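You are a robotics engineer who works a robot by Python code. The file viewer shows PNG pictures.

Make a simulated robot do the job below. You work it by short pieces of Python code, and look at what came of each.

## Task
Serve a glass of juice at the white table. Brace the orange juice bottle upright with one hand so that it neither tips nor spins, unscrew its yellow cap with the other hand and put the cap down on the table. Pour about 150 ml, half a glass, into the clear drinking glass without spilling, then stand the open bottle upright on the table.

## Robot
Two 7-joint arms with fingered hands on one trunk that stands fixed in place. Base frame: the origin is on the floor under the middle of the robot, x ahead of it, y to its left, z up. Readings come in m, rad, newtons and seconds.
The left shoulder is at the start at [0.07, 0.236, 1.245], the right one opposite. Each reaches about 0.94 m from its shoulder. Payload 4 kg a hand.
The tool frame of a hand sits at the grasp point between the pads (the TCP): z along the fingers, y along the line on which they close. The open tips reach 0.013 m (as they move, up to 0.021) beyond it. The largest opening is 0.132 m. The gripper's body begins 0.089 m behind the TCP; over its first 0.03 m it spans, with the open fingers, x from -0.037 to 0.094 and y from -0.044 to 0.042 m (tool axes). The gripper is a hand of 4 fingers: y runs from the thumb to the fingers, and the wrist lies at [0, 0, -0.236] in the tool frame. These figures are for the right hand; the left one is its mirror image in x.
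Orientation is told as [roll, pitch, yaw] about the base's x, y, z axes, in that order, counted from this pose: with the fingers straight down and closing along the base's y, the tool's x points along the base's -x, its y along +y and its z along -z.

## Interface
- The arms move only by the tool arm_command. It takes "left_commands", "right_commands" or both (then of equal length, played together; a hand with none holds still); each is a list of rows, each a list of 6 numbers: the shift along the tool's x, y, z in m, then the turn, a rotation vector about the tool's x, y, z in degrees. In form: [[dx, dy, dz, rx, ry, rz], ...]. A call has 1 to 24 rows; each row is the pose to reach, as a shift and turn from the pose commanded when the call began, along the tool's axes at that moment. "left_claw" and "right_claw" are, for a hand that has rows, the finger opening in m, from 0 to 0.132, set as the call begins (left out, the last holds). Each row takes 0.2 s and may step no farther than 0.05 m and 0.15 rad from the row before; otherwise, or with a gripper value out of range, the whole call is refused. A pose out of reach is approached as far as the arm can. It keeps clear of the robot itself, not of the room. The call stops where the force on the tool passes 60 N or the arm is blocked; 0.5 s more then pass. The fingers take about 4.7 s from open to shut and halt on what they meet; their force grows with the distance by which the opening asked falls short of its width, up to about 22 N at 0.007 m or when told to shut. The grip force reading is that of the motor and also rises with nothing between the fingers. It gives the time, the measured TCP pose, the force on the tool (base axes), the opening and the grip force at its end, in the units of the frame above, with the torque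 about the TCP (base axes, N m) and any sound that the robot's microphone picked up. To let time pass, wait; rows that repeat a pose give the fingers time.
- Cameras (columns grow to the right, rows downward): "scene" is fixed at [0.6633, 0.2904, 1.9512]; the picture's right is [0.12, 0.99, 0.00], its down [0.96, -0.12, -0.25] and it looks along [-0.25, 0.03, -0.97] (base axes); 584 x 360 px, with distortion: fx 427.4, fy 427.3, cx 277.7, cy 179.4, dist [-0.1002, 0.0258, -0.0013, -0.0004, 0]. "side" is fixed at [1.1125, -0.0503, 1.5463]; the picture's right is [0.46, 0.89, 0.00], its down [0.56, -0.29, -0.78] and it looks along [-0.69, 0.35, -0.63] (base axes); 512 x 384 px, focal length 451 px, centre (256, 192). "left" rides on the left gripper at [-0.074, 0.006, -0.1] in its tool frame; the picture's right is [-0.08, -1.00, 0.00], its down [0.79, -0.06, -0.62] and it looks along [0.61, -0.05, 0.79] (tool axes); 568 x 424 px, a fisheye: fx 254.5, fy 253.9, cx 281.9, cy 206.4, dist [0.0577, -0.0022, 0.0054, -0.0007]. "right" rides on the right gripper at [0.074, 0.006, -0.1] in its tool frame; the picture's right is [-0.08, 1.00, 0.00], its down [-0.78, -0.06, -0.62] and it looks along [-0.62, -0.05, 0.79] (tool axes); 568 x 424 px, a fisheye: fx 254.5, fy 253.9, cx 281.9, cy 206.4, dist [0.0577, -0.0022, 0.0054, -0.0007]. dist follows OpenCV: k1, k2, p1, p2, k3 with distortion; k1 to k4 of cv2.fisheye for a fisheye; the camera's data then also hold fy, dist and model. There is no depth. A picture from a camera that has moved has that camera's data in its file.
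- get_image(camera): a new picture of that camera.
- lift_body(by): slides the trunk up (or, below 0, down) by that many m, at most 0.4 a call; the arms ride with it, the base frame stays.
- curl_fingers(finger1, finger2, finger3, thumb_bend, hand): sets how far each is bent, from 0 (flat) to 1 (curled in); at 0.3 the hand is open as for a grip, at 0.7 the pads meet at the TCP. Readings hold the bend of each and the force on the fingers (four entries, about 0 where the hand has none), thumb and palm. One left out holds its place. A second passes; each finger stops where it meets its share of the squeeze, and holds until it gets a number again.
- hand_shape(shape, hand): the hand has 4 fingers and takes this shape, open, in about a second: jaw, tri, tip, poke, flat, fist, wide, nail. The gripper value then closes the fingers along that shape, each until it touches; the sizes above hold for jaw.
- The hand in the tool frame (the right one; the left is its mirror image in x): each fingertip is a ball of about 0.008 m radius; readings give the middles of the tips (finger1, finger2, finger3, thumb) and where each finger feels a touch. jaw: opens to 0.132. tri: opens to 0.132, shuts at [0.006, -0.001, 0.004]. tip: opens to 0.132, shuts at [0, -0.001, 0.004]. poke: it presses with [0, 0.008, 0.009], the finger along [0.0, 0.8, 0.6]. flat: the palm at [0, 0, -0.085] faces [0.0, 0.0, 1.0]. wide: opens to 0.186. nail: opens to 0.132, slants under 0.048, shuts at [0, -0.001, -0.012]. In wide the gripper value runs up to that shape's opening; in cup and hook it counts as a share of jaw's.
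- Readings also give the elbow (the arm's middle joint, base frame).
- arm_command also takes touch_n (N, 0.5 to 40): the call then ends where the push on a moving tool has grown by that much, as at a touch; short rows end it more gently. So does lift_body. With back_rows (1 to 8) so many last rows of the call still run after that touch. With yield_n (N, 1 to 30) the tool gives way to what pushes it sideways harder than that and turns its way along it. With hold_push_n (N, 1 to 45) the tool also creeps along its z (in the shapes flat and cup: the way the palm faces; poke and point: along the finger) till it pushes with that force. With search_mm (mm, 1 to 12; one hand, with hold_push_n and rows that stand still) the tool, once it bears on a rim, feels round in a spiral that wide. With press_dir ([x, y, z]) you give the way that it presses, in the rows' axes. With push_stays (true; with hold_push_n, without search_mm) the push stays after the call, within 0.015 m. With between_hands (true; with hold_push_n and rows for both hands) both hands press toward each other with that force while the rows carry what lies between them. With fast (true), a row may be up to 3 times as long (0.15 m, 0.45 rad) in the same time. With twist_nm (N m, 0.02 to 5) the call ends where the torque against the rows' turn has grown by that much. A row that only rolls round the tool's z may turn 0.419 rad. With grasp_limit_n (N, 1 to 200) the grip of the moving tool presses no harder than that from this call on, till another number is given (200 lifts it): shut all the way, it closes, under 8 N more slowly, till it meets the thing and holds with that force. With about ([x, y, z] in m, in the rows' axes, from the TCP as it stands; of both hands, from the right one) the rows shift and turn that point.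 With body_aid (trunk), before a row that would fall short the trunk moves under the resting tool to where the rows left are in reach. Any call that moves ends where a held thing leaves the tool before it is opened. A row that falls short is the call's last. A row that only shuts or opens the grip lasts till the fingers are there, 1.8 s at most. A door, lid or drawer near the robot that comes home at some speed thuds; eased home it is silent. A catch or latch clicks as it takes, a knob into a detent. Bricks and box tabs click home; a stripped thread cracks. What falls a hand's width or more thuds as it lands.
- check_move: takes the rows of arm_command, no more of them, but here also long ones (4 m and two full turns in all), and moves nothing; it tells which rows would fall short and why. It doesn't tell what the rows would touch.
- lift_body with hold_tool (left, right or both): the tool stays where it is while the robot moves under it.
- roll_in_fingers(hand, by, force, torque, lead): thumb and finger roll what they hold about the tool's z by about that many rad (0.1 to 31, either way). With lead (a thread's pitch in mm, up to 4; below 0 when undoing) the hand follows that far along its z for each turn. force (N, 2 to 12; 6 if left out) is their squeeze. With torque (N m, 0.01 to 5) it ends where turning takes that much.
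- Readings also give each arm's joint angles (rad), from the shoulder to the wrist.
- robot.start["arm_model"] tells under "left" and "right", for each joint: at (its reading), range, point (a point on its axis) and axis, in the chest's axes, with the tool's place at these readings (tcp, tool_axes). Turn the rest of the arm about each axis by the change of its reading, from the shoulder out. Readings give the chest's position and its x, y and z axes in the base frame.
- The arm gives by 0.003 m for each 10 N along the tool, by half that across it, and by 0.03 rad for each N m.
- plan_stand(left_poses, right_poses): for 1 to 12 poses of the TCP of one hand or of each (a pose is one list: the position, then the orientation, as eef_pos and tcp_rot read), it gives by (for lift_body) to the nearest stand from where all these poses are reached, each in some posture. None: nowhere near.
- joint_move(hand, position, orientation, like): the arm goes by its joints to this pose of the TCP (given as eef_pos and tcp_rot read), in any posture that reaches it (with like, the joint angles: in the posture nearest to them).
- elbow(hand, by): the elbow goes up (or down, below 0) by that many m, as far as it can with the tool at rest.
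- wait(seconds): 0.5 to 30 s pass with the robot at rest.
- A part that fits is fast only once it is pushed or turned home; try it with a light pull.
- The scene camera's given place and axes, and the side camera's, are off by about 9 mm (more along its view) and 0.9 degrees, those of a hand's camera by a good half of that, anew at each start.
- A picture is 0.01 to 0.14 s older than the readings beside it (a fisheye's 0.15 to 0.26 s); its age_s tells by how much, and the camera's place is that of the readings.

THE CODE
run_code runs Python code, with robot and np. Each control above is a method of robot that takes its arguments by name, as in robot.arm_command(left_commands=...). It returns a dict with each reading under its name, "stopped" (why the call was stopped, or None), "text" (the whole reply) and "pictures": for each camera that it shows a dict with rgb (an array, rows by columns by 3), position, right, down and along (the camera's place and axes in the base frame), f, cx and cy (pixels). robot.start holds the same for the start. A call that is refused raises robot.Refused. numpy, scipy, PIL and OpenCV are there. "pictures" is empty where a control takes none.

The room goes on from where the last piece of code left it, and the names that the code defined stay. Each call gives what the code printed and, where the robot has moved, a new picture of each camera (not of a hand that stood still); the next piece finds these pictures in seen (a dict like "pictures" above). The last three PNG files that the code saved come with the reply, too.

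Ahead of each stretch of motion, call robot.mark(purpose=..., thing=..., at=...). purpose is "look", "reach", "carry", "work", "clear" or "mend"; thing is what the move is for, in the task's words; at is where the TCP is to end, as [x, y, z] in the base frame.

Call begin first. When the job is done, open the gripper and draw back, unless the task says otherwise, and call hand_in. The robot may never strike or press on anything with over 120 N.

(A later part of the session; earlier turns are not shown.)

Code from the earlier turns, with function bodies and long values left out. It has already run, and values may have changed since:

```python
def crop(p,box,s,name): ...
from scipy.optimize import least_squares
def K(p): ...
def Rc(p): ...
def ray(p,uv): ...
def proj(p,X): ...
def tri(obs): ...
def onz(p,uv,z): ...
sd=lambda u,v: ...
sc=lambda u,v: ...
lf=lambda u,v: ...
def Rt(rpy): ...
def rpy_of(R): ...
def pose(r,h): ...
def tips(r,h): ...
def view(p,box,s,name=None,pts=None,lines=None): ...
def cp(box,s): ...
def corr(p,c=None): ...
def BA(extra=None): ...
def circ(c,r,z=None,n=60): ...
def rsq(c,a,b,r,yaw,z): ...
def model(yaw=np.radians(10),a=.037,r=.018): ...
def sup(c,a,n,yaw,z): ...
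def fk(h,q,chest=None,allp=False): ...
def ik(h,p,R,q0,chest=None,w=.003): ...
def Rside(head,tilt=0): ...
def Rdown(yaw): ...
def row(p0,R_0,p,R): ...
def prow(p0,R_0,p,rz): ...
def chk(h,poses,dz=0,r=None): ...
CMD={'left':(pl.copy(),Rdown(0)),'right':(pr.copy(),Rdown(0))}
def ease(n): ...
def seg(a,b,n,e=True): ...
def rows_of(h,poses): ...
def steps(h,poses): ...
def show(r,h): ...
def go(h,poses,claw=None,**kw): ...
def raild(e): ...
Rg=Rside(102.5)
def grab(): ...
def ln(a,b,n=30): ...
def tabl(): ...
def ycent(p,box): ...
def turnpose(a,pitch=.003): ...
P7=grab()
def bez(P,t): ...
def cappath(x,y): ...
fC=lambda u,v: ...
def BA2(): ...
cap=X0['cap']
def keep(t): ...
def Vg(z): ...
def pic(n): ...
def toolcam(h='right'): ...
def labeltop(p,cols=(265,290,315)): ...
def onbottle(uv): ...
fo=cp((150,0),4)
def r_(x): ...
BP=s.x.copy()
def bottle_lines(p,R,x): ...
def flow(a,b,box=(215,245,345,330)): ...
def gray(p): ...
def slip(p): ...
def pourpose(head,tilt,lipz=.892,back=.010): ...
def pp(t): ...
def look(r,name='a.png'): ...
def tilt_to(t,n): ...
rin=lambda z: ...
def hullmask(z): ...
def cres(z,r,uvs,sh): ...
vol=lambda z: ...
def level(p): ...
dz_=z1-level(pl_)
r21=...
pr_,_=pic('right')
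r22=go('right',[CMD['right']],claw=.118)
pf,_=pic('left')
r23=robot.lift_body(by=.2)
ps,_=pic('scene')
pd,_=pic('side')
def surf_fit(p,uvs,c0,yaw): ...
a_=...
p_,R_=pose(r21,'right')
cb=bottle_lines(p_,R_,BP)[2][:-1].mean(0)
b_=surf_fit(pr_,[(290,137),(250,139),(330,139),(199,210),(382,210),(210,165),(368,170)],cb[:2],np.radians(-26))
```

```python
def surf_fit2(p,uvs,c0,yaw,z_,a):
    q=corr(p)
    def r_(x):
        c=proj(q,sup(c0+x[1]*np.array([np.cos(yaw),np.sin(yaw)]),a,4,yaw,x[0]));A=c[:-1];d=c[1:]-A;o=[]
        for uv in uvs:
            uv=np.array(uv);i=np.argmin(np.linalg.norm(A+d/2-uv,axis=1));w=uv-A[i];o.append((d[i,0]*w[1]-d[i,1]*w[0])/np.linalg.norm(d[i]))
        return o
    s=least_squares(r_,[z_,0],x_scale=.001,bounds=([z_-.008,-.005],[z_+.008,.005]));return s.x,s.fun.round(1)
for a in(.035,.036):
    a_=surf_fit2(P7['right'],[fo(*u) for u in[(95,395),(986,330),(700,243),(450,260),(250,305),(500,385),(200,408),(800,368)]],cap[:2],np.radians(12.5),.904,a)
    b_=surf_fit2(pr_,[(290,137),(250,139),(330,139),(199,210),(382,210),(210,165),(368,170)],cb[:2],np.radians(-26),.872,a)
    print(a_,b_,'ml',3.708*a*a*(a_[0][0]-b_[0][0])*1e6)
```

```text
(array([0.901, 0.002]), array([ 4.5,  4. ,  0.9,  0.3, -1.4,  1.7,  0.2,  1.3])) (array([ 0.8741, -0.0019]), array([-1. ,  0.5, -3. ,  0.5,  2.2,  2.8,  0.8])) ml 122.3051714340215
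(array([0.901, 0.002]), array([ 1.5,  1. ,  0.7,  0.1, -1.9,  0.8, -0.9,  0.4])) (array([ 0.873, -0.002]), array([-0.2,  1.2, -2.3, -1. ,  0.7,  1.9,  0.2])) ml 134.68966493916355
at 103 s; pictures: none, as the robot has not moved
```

```python
def zon(p,uv,c,n,off):
    o,d=ray(corr(p),uv);return (o+d*((c+n*off-o)@n)/(d@n))[2]
n0=Rg[:,2];n1=Rside(64)[:,2]
d1=zon(P7['right'],fo(540,381),cap,n0,-.0355)-zon(P7['right'],fo(560,678),cap,n0,-.0365)
im=np.array(pr_['rgb']).astype(int);print([(v,tuple(int(x) for x in im[v,286:295].mean(0))) for v in list(range(114,122))+list(range(132,140))])
d2=zon(pr_,(290,117.5),cb,n1,.0365)-zon(pr_,(290,136.5),cb,n1,.0355)
print(d1,d2,'ml',3.708*.0355**2*(d1+d2)*1e6)
```

```text
[(114, (196, 173, 153)), (115, (195, 173, 152)), (116, (198, 173, 152)), (117, (200, 171, 145)), (118, (169, 133, 99)), (119, (162, 119, 79)), (120, (165, 119, 76)), (121, (168, 120, 77)), (132, (140, 101, 65)), (133, (136, 97, 63)), (134, (137, 97, 61)), (135, (133, 86, 39)), (136, (189, 127, 59)), (137, (201, 126, 33)), (138, (204, 122, 14)), (139, (208, 125, 11))]
0.021359346766276044 0.0106349328978661 ml 149.5094928304939
at 103 s; pictures: none, as the robot has not moved
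```

Request:
hand_in()

```text
Handed in.
```

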